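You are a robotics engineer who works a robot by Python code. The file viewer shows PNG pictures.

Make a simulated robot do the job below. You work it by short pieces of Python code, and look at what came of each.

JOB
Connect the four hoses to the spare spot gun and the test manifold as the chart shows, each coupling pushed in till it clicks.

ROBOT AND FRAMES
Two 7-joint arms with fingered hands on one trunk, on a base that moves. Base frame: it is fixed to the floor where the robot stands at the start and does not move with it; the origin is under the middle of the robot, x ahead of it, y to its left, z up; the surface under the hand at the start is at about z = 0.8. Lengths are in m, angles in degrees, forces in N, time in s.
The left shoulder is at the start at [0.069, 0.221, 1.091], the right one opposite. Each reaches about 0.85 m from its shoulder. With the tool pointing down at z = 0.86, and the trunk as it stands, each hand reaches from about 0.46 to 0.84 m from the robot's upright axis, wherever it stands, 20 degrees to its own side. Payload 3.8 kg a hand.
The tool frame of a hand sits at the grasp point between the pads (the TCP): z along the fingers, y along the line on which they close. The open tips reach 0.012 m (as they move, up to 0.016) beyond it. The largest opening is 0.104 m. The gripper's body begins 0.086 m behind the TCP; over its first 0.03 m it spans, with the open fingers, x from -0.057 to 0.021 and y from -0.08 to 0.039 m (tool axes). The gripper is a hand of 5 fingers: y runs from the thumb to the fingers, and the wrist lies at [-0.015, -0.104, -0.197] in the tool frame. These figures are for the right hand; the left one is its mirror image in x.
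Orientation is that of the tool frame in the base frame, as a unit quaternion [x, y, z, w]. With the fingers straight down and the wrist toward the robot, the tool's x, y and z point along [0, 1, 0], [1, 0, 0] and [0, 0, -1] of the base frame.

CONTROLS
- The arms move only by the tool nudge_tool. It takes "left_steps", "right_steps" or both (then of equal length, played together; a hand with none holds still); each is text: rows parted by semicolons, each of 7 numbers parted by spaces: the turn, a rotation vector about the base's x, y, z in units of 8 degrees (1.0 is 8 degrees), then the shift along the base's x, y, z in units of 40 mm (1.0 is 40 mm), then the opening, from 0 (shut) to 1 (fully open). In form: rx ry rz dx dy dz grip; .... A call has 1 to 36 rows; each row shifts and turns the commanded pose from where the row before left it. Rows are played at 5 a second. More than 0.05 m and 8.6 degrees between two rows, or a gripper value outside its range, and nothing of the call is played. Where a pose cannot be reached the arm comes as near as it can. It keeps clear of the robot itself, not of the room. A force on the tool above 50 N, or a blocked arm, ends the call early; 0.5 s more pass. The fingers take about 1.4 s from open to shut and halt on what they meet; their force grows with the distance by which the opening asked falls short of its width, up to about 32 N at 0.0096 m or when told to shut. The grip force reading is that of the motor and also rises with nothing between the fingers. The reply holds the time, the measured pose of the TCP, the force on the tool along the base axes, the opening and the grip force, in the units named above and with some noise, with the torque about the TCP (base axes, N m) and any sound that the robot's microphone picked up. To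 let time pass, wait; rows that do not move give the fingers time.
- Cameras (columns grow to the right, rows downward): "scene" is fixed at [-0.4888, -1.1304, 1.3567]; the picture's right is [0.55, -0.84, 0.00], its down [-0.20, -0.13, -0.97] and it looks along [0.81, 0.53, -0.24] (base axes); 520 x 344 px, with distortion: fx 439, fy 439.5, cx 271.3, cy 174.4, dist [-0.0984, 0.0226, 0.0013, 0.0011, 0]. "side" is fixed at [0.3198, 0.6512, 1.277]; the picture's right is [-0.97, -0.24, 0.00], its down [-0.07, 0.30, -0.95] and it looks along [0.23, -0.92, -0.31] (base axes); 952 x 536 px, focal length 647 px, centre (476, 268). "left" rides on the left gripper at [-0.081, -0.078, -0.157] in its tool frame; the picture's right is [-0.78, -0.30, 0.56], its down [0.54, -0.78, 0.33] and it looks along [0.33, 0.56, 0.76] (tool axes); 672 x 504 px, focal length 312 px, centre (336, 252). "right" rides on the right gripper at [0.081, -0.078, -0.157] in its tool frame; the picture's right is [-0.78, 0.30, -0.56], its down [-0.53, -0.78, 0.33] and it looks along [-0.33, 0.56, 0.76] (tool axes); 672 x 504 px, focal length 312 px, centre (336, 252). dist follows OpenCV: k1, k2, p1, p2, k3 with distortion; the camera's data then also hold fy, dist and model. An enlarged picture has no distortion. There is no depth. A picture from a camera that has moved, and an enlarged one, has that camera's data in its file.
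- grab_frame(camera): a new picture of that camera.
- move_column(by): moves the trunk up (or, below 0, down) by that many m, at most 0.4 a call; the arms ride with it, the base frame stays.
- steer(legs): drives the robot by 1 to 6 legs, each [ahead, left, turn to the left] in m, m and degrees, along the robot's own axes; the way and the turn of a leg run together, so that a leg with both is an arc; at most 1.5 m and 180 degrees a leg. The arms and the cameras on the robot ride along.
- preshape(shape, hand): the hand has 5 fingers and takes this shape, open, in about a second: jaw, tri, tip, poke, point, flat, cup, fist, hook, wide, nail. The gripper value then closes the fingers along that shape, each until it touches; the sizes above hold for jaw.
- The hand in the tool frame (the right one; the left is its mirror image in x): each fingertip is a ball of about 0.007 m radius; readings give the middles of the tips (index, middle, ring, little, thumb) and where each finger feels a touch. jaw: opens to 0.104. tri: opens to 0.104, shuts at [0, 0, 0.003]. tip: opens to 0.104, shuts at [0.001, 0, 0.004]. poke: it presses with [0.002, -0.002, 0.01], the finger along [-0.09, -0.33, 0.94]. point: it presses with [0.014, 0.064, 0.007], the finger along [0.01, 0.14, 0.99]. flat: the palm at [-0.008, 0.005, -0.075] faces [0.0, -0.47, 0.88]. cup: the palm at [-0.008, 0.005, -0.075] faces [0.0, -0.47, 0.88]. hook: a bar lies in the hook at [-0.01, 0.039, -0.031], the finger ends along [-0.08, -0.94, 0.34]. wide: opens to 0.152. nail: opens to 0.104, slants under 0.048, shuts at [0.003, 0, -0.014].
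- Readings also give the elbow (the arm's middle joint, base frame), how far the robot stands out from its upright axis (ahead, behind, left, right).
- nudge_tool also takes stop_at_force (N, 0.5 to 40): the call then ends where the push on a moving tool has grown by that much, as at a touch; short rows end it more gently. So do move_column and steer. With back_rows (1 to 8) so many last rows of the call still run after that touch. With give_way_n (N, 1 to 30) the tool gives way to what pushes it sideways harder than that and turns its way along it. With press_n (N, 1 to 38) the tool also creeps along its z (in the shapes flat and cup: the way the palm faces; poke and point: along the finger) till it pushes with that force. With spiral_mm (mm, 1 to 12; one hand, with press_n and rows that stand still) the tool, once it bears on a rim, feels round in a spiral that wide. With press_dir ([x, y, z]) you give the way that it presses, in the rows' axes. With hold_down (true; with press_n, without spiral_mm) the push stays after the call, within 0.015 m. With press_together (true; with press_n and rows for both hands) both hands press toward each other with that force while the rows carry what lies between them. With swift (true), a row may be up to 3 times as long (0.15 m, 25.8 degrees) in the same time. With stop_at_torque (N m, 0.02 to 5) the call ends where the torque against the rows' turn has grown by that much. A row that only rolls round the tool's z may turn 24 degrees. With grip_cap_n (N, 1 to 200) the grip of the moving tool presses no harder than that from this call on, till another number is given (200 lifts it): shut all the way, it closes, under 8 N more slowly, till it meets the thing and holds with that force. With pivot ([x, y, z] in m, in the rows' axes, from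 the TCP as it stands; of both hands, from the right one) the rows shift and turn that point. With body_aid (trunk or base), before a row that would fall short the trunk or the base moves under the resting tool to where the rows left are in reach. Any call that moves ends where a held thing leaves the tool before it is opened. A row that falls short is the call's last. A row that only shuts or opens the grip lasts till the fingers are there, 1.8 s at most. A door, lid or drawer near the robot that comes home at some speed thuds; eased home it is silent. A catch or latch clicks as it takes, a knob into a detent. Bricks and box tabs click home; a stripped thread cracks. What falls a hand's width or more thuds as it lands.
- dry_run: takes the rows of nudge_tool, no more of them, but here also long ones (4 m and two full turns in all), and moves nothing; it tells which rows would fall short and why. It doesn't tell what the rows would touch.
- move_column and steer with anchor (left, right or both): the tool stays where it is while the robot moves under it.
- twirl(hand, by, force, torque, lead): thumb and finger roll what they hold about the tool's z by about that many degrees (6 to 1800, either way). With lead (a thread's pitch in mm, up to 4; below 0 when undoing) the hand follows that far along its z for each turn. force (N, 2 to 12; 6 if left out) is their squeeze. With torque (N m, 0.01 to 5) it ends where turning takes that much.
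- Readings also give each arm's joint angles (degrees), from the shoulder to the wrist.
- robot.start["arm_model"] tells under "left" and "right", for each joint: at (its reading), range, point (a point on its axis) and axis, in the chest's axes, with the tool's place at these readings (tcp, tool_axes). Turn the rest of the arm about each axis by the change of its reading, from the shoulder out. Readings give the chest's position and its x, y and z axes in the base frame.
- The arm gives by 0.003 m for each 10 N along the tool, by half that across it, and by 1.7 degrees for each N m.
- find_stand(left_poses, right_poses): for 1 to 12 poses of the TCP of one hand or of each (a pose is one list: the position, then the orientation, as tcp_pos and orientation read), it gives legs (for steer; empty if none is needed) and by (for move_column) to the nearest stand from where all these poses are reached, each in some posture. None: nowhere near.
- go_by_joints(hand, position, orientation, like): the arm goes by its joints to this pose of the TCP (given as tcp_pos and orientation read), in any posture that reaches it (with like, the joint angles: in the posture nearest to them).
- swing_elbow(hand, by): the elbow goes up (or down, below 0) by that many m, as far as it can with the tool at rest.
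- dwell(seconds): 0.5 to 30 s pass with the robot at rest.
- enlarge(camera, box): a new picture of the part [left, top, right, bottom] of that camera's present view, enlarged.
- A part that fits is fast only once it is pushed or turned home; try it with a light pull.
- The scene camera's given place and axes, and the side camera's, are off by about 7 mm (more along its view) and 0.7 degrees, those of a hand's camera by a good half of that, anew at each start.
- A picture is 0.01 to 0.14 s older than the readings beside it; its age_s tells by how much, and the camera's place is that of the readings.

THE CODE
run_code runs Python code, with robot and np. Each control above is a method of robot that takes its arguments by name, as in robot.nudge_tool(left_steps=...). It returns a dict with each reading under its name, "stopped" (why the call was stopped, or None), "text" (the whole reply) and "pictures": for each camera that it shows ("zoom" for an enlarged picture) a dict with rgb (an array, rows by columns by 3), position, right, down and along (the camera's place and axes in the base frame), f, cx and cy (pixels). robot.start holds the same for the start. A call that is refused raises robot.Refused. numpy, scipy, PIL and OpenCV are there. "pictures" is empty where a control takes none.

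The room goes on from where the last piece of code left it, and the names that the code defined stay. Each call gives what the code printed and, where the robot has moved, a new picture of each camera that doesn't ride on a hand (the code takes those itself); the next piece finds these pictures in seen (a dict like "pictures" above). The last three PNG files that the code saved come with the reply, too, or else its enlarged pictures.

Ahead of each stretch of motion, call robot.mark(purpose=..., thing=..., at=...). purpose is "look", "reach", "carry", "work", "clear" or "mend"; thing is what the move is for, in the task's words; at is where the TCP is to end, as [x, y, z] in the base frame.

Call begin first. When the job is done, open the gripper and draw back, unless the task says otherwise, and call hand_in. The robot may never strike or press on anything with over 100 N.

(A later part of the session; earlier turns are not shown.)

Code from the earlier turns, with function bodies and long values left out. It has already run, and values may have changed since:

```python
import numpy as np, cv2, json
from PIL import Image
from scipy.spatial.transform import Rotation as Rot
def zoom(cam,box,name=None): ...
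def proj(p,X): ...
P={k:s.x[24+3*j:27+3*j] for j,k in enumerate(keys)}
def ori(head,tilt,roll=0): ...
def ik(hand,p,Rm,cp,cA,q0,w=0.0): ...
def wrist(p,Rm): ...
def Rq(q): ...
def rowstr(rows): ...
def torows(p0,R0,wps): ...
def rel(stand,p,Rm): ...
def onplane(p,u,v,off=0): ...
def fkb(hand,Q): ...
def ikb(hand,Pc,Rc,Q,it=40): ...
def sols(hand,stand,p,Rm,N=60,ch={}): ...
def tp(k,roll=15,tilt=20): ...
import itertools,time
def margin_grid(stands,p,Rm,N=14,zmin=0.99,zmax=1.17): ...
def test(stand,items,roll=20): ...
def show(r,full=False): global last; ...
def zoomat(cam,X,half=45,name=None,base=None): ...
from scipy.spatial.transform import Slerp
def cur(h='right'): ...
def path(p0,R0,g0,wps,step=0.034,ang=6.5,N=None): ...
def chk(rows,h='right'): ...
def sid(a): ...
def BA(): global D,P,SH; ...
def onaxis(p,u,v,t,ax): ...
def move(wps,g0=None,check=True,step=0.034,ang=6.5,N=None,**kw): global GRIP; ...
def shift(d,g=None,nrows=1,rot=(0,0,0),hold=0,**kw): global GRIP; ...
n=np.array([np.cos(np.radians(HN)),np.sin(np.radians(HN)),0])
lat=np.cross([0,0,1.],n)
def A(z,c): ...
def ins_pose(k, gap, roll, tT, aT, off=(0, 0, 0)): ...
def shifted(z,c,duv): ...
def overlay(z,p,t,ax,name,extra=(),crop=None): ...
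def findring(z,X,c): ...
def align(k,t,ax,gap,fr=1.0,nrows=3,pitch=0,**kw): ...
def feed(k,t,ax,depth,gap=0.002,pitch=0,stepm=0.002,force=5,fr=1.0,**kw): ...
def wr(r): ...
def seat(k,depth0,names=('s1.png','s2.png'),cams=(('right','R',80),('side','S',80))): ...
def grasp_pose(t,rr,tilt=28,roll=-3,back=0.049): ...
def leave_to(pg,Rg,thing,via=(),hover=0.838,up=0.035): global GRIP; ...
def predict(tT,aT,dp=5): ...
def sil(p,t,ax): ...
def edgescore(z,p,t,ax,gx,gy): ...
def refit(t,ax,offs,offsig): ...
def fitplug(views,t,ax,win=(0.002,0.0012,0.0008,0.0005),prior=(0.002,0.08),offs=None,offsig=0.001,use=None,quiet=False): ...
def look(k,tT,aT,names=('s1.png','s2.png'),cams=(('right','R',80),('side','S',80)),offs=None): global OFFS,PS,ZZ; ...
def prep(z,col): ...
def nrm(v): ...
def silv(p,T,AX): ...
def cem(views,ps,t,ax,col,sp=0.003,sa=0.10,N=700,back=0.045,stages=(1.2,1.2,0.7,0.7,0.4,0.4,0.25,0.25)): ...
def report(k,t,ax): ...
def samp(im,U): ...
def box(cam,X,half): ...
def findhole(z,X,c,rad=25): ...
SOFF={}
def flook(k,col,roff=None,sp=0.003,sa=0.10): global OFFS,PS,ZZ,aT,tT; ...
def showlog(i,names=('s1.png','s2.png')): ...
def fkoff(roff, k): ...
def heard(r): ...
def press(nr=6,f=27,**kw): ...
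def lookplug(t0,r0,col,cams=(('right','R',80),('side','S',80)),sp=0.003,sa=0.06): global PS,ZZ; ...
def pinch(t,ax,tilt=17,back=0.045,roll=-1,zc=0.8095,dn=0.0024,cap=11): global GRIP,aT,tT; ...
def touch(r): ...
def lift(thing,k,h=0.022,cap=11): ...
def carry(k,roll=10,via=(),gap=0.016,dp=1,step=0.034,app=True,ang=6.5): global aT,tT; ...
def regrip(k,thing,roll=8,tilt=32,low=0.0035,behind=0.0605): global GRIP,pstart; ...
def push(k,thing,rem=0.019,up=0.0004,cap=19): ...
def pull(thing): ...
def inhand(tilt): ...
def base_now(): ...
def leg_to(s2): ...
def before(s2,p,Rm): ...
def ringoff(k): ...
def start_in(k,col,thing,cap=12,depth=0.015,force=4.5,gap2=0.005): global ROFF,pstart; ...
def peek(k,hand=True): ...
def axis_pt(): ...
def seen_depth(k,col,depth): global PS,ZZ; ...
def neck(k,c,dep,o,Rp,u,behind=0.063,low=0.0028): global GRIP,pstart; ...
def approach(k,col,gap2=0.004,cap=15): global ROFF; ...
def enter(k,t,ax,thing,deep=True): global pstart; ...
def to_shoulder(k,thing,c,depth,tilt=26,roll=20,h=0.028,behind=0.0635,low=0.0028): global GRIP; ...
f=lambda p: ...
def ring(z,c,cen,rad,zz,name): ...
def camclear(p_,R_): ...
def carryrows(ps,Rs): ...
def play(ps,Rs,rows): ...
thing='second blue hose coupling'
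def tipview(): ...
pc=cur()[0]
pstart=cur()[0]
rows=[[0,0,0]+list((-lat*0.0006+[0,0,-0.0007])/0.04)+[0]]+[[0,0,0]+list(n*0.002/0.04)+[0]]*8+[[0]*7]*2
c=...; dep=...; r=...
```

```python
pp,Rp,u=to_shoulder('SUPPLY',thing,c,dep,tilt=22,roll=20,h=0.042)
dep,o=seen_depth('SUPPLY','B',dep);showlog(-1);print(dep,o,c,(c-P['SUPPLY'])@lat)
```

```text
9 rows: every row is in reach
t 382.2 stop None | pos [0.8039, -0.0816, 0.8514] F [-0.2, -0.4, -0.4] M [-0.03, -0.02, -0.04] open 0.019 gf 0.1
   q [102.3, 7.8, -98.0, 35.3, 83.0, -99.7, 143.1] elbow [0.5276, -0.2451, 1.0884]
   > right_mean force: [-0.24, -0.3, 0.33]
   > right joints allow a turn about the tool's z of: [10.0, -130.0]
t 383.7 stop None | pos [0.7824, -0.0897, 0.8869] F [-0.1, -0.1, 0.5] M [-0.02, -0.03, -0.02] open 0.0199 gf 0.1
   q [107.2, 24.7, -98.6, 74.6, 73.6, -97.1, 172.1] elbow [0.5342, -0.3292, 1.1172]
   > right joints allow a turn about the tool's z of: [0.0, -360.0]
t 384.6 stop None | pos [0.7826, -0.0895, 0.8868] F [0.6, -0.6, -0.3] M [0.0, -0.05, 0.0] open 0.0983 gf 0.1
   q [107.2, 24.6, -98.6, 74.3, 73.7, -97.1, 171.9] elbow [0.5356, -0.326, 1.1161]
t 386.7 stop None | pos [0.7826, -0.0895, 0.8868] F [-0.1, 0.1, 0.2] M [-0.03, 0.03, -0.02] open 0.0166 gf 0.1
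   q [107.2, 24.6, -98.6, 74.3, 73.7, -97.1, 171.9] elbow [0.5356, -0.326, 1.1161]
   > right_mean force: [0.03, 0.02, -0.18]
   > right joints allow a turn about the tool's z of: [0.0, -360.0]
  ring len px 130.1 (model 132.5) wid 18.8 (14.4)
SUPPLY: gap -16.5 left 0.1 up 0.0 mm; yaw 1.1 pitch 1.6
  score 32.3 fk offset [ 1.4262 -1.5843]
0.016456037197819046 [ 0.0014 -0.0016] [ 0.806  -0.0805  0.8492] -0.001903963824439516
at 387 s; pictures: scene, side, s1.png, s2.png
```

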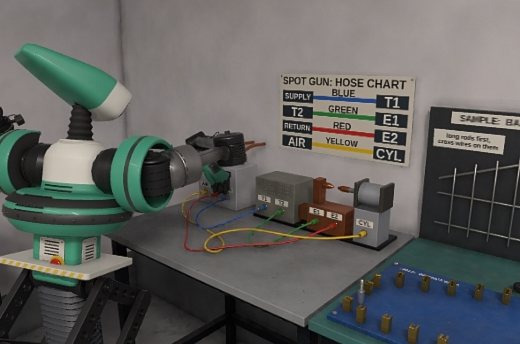

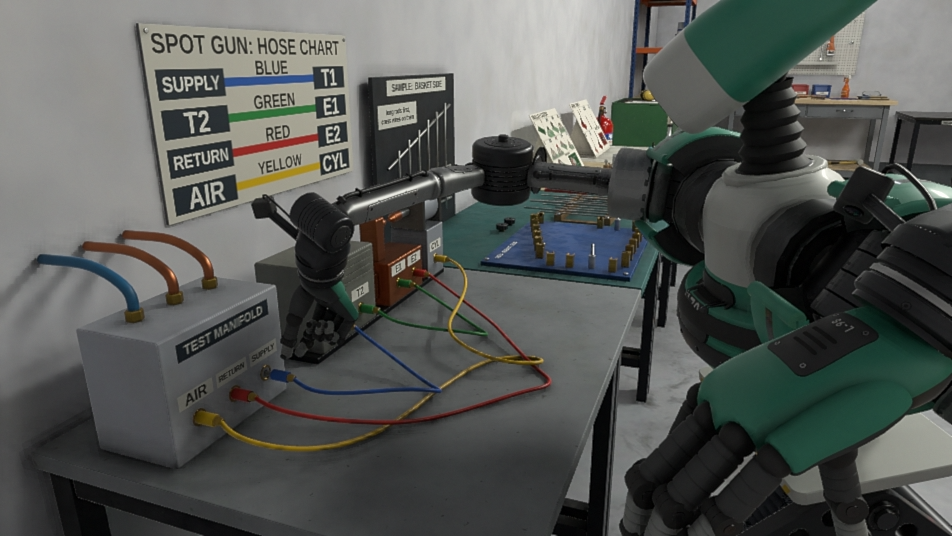

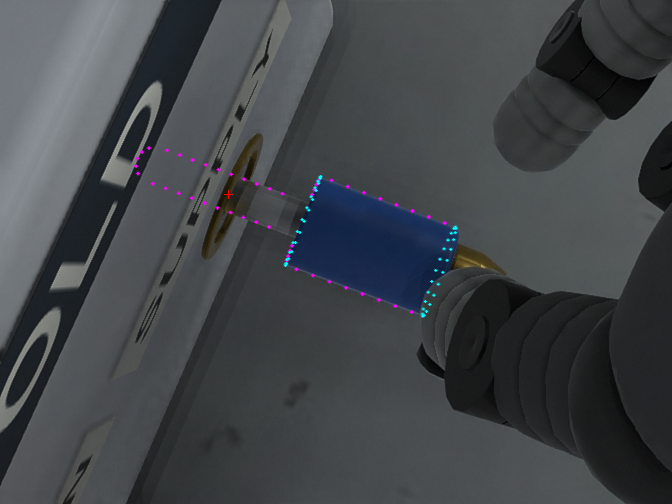

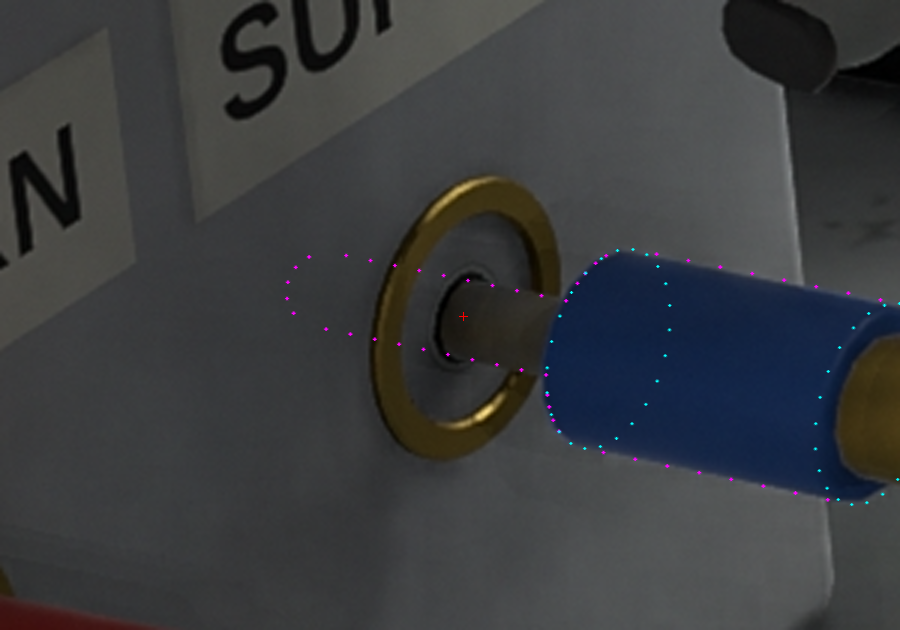

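```python
Rp2=Rot.from_rotvec(-Rp[:,2]*np.radians(3)).as_matrix()@Rp
if neck('SUPPLY',c,dep,o+np.array([0,0.0008]),Rp2,u,low=0.0014): ok=push('SUPPLY','blue hose coupling',rem=0.03-dep);print(ok)
a,b=peek('SUPPLY')
```

```text
t 389.6 stop None | pos [0.7819, -0.0811, 0.8506] F [-1.1, 2.5, 0.5] M [0.01, 0.07, 0.01] open 0.0063 gf 13.2
   q [104.4, 22.7, -101.2, 73.5, 71.2, -93.5, 172.0] elbow [0.5365, -0.3196, 1.1005]
   > right_mean force: [-0.3, 1.26, 0.22]
   > right_touch: [[0.0015, 0.005, 0.0036], -, -, -, [0.0016, -0.0057, 0.003]]
   > right joints allow a turn about the tool's z of: [0.0, -360.0]
   F n/lat/z [-0.4  1.2  0.2] M n/lat/z [0.   0.07 0.01] adv 0.0000 [0.0025, 0.0096, 0.0041] [0.0002, -0.0104, 0.003]
on the neck: True
t 391.8 stop None | pos [0.7921, -0.0805, 0.8526] F [-18.7, 3.1, 0.6] M [0.02, 0.11, -0.13] open 0.0053 gf 19.0
   q [103.9, 21.1, -100.8, 68.8, 71.2, -92.9, 168.3] elbow [0.5366, -0.3118, 1.1009]
   > right_mean force: [-21.16, 2.87, 0.12]
   > right_still pressing with: 27
   > right_touch: [[0.0016, 0.0073, 0.0041], -, -, -, [-0.0018, -0.0063, 0.0023]]
   > right joints allow a turn about the tool's z of: [10.0, -360.0]
   F n/lat/z [-21.3   0.6   0.1] M n/lat/z [ 0.01  0.11 -0.13] adv 0.0101 [0.0001, 0.0099, 0.0046] [-0.0026, -0.0103, 0.0035]
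t 393.1 stop None | pos [0.7968, -0.0816, 0.8532] F [-22.1, 2.6, 1.0] M [0.03, 0.11, -0.17] open 0.0053 gf 19.5
   q [103.6, 20.4, -100.7, 66.8, 71.1, -92.5, 167.0] elbow [0.5357, -0.3086, 1.096]
   > right_mean force: [-19.83, 2.54, 0.64]
   > right_still pressing with: 27
   > right_touch: [[0.0029, 0.0076, 0.0037], -, -, -, [-0.0009, -0.0058, 0.0033]]
   > right joints allow a turn about the tool's z of: [20.0, -360.0]
   > heard: snap
   F n/lat/z [-20.    0.4   0.6] M n/lat/z [ 0.02  0.11 -0.17] adv 0.0149 [0.0001, 0.0099, 0.0046] [-0.0026, -0.0103, 0.0035]
t 394.6 stop None | pos [0.7945, -0.0817, 0.8518] F [5.9, 3.0, 1.3] M [0.01, -0.05, 0.02] open 0.0052 gf 18.9
   q [103.7, 21.8, -100.4, 70.2, 70.0, -93.0, 169.4] elbow [0.5375, -0.3142, 1.0987]
   > right_mean force: [-0.47, 2.81, 1.04]
   > right_touch: [[0.0009, 0.0046, 0.003], -, -, -, [0.0005, -0.006, 0.0033]]
   > right joints allow a turn about the tool's z of: [10.0, -360.0]
   F n/lat/z [-0.8  2.7  1. ] M n/lat/z [ 0.02 -0.05  0.02] adv 0.0126 [0.0008, 0.0085, 0.003] [-0.0011, -0.0105, 0.003]
True
at 395 s; pictures: scene, side, s1.png, s2.png
```

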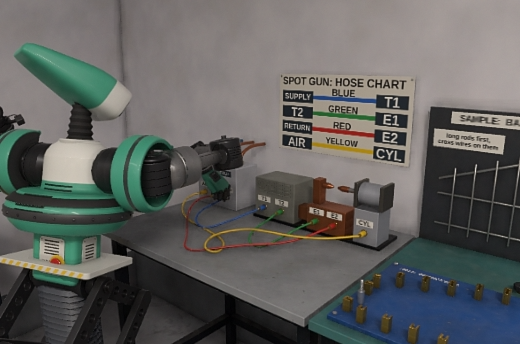

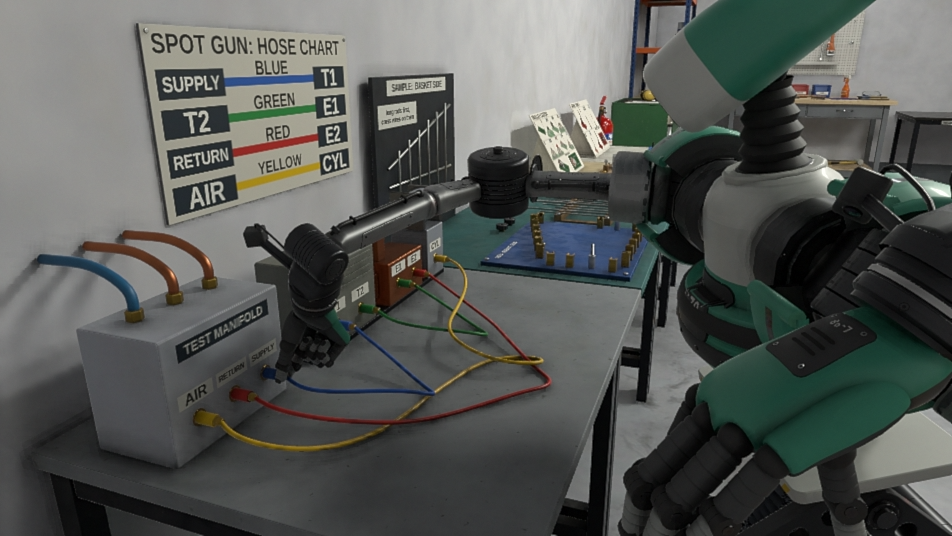

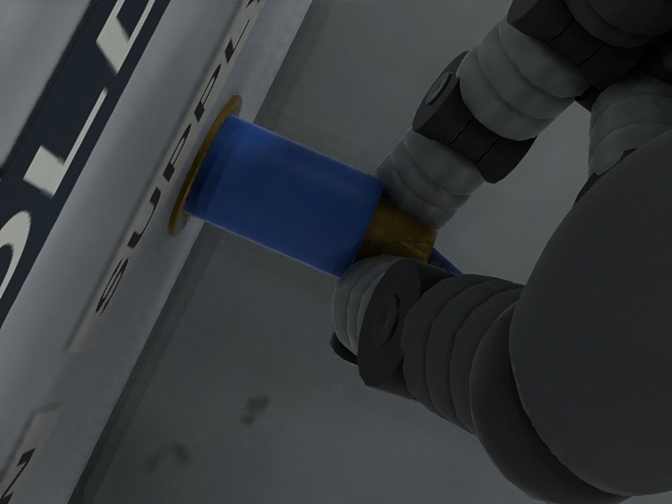

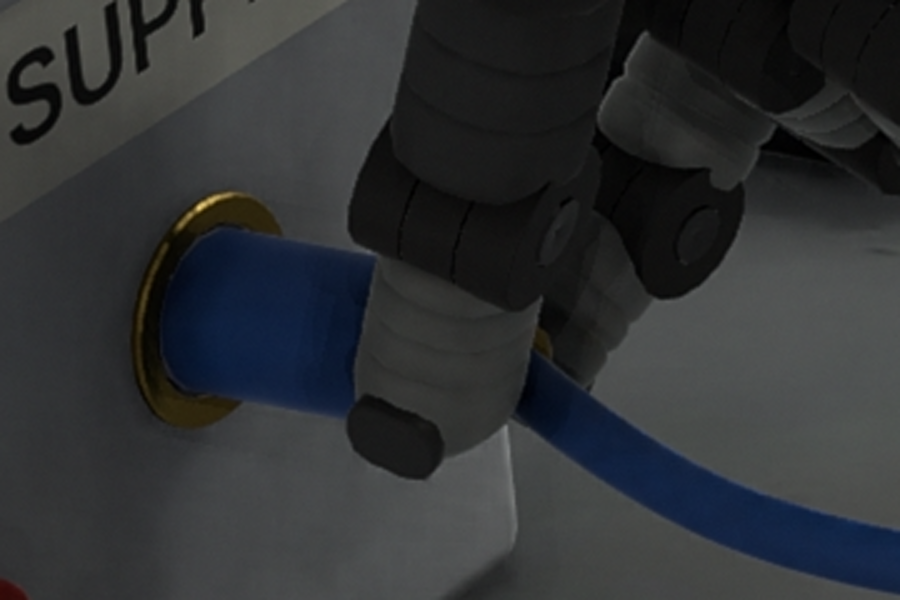

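```python
goal=np.array([0.62,-0.17,0.98])
robot.mark(purpose='clear',thing='blue hose coupling in SUPPLY',at=list(map(float,goal)))
r=robot.nudge_tool(right_steps=rowstr([[0]*6+[0.2]]));GRIP=0.2;show(r)
p0,R0=cur();Rf=ori(25,15,25);sl=Slerp([0,1],Rot.from_matrix([R0,Rf]))
r=move([(p0-n*0.006-u*0.022,sl(0.06).as_matrix(),0.22),(np.array([0.74,-0.11,0.915]),sl(0.4).as_matrix(),0.7),(goal,Rf,1.0)],step=0.026)
print(r['text'][-400:])
tiles=[]
for k_,col in (('AIR','Y'),('RETURN','R'),('SUPPLY','B'),('T1','B'),('T2','G'),('E1','G'),('E2','R'),('CYL','Y')):
    X=P[k_]-n*0.012;z=zoom('side',box('side',X,80));ps=shifted(z,'S',SOFF[k_]);q=proj(ps,X).astype(int)
    t_,a_,sc=cem([(z,'S')],[ps],P[k_]+n*0.030,n.copy(),col,sp=0.001,sa=0.005);report(k_,t_,a_)
    im=z['rgb'][max(0,q[1]-110):q[1]+70,q[0]-100:q[0]+110];im=cv2.resize(im,(315,270),interpolation=cv2.INTER_CUBIC);tiles.append((255*np.clip(im/150.,0,1)**0.85).astype(np.uint8))
Image.fromarray(np.vstack([np.hstack(tiles[:4]),np.hstack(tiles[4:])])).save('s1.png')
zoom('scene',[170,140,410,290],'s2.png');zoom('side',[120,10,380,230],'s3.png');None
```

```text
t 396.6 stop None | pos [0.7946, -0.0821, 0.8529] F [-0.5, 0.9, 0.0] M [0.01, 0.02, 0.0] open 0.0212 gf 0.2
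   q [103.7, 21.7, -100.3, 69.9, 70.0, -93.0, 169.2] elbow [0.5375, -0.3142, 1.0987]
   > right_mean force: [0.53, 0.91, -0.26]
   > right joints allow a turn about the tool's z of: [10.0, -360.0]
11 rows: every row is in reach
t 399.3 stop None | pos [0.6177, -0.1696, 0.9797] F [-0.7, 0.4, -0.4] M [-0.03, -0.01, 0.02] open 0.102 gf 0.1
   q [117.2, 59.8, -88.5, 122.5, 87.2, -101.6, 150.1] elbow [0.4679, -0.4961, 1.1408]
   > right joints allow a turn about the tool's z of: [30.0, -110.0]
, -88.5, 122.5, 87.2, -101.6, 150.1]
right_elbow: [0.4679, -0.4961, 1.1408]
right joints allow a turn about the tool's z of: [30.0, -110.0]
trunk travel left (down, up): [-0.177, 0.279]
robot x, y, heading: [0.114, -0.119, 16.1]
stands out: [0.485, 0.387, 0.52, 0.523]
chest position: [0.1429, -0.1128, 1.1002]
chest axes: [[0.9402, 0.2727, -0.2043], [-0.2786, 0.9604, 0.0], [0.1962, 0.0569, 0.9789]]
AIR: gap -29.1 left -0.5 up -0.2 mm; yaw 0.0 pitch 0.1
RETURN: gap -29.9 left -0.7 up -0.5 mm; yaw -0.3 pitch -0.1
SUPPLY: gap -29.7 left -0.7 up -0.5 mm; yaw -0.1 pitch -0.1
T1: gap -29.9 left -0.2 up -0.3 mm; yaw -0.1 pitch 0.3
T2: gap -29.9 left -0.5 up 0.1 mm; yaw -0.0 pitch -0.0
E1: gap -29.8 left -0.6 up -0.5 mm; yaw -0.2 pitch -0.1
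E2: gap -30.0 left -0.0 up 0.0 mm; yaw -0.0 pitch -0.1
CYL: gap -27.8 left -1.1 up -0.1 mm; yaw -0.2 pitch 0.2
at 403 s; pictures: scene, side, s1.png, s2.png, s3.png
```

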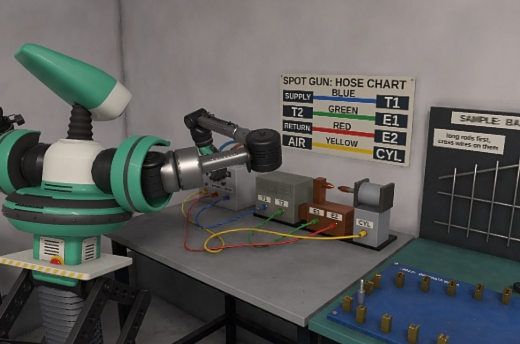

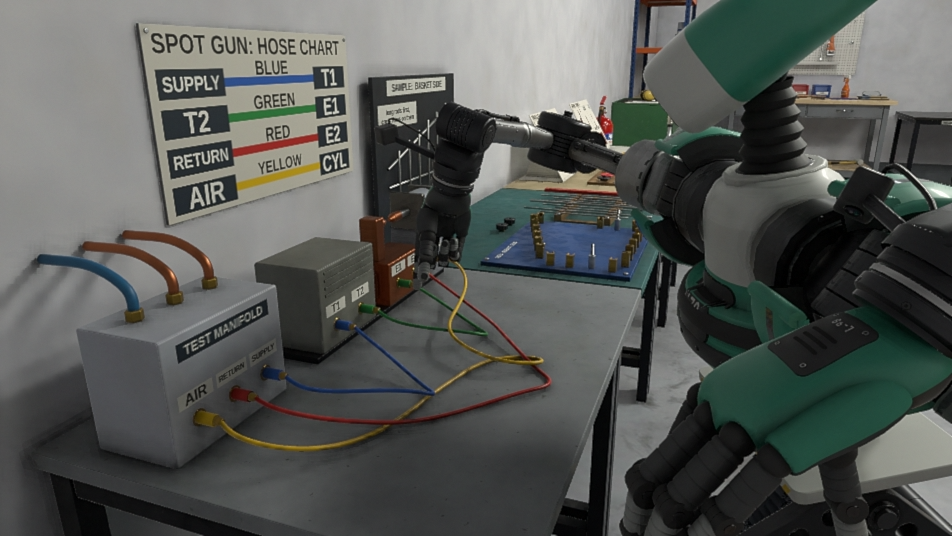

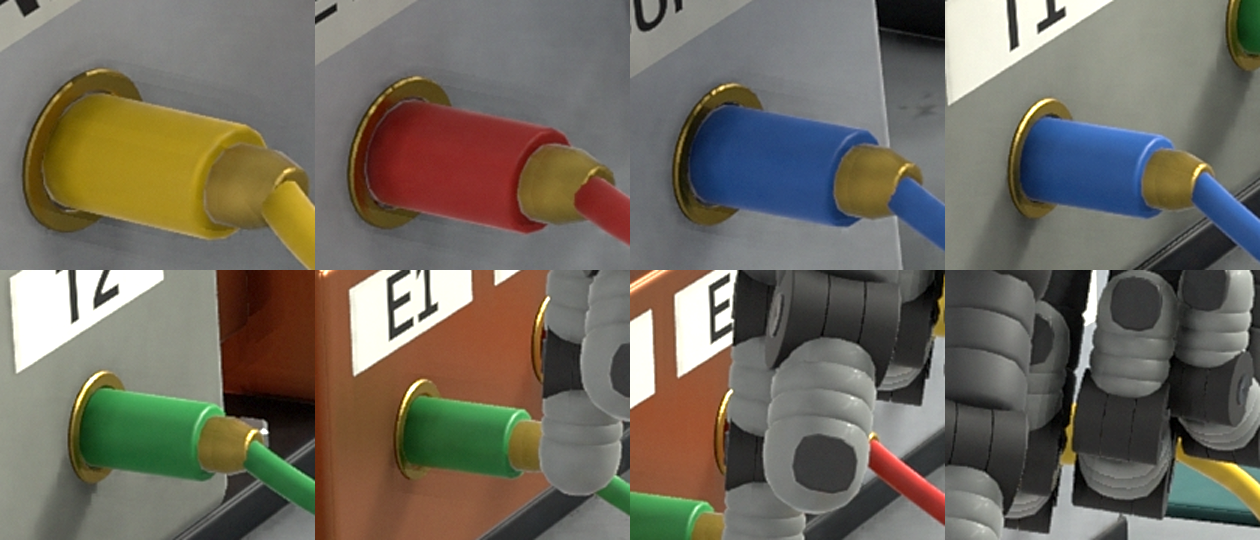

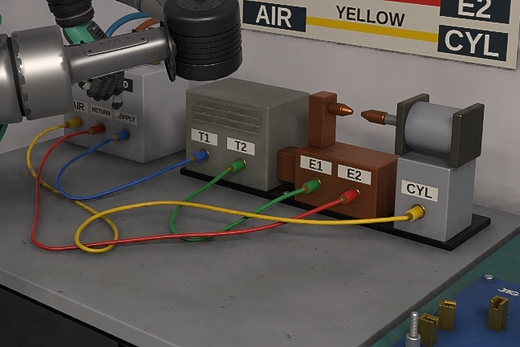

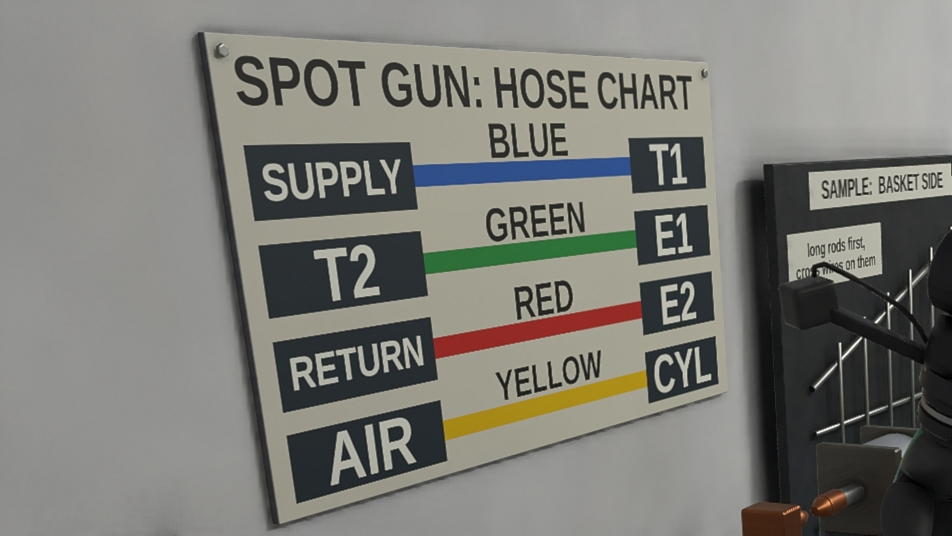

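```python
z=zoom('scene',box('scene',(P['E2']+P['CYL'])/2-n*0.01,43))
im=cv2.resize(z['rgb'],None,fx=2.4,fy=2.4,interpolation=cv2.INTER_CUBIC)
for k_ in ('E1','E2','CYL'):
    for a_ in np.linspace(0,2*np.pi,24):
        q=proj(A(z,'C'),P[k_]-n*0.025+0.008*(lat*np.cos(a_)+np.array([0,0,1])*np.sin(a_)))*2.4;cv2.circle(im,tuple(q.astype(int)),1,(0,255,255),-1)
Image.fromarray(im).save('s1.png')
```

```text
at 405 s; pictures: s1.png
```

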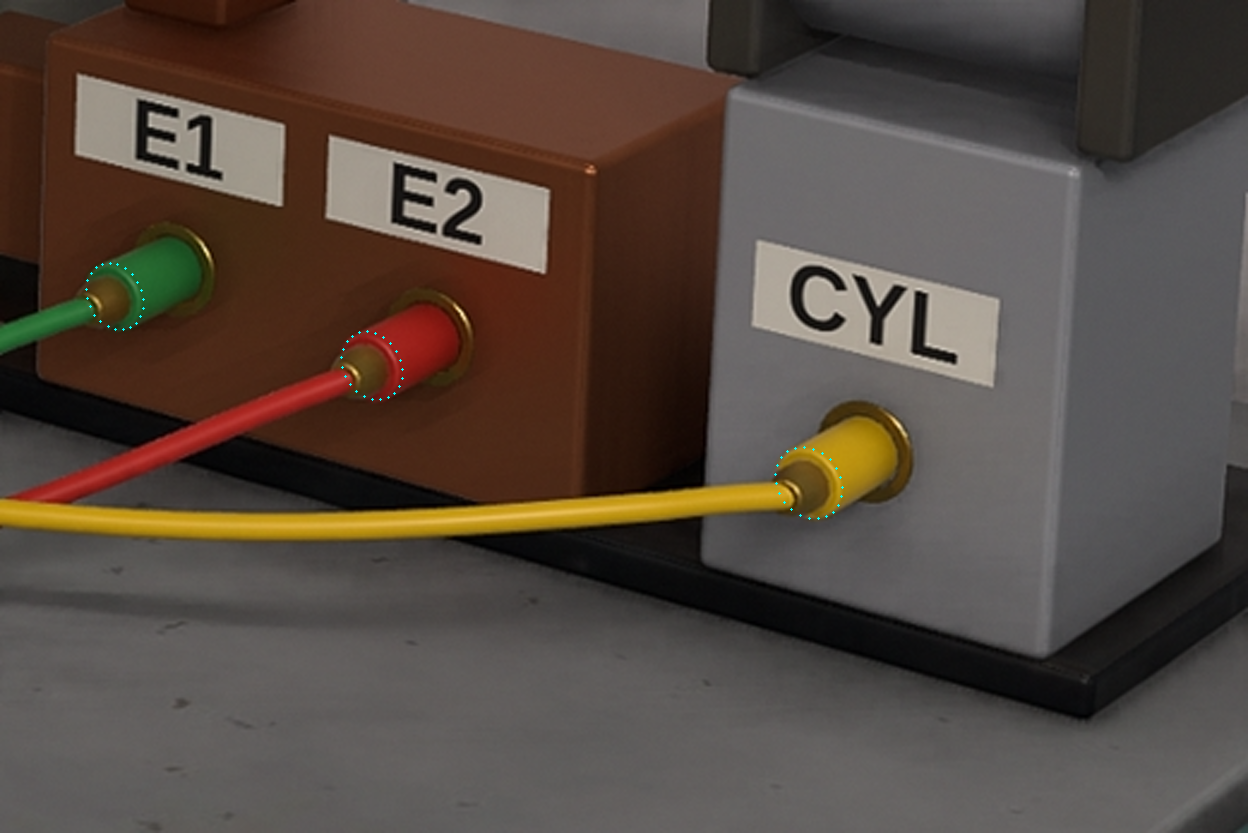

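Request:
hand_in()

```text
Handed in.
```

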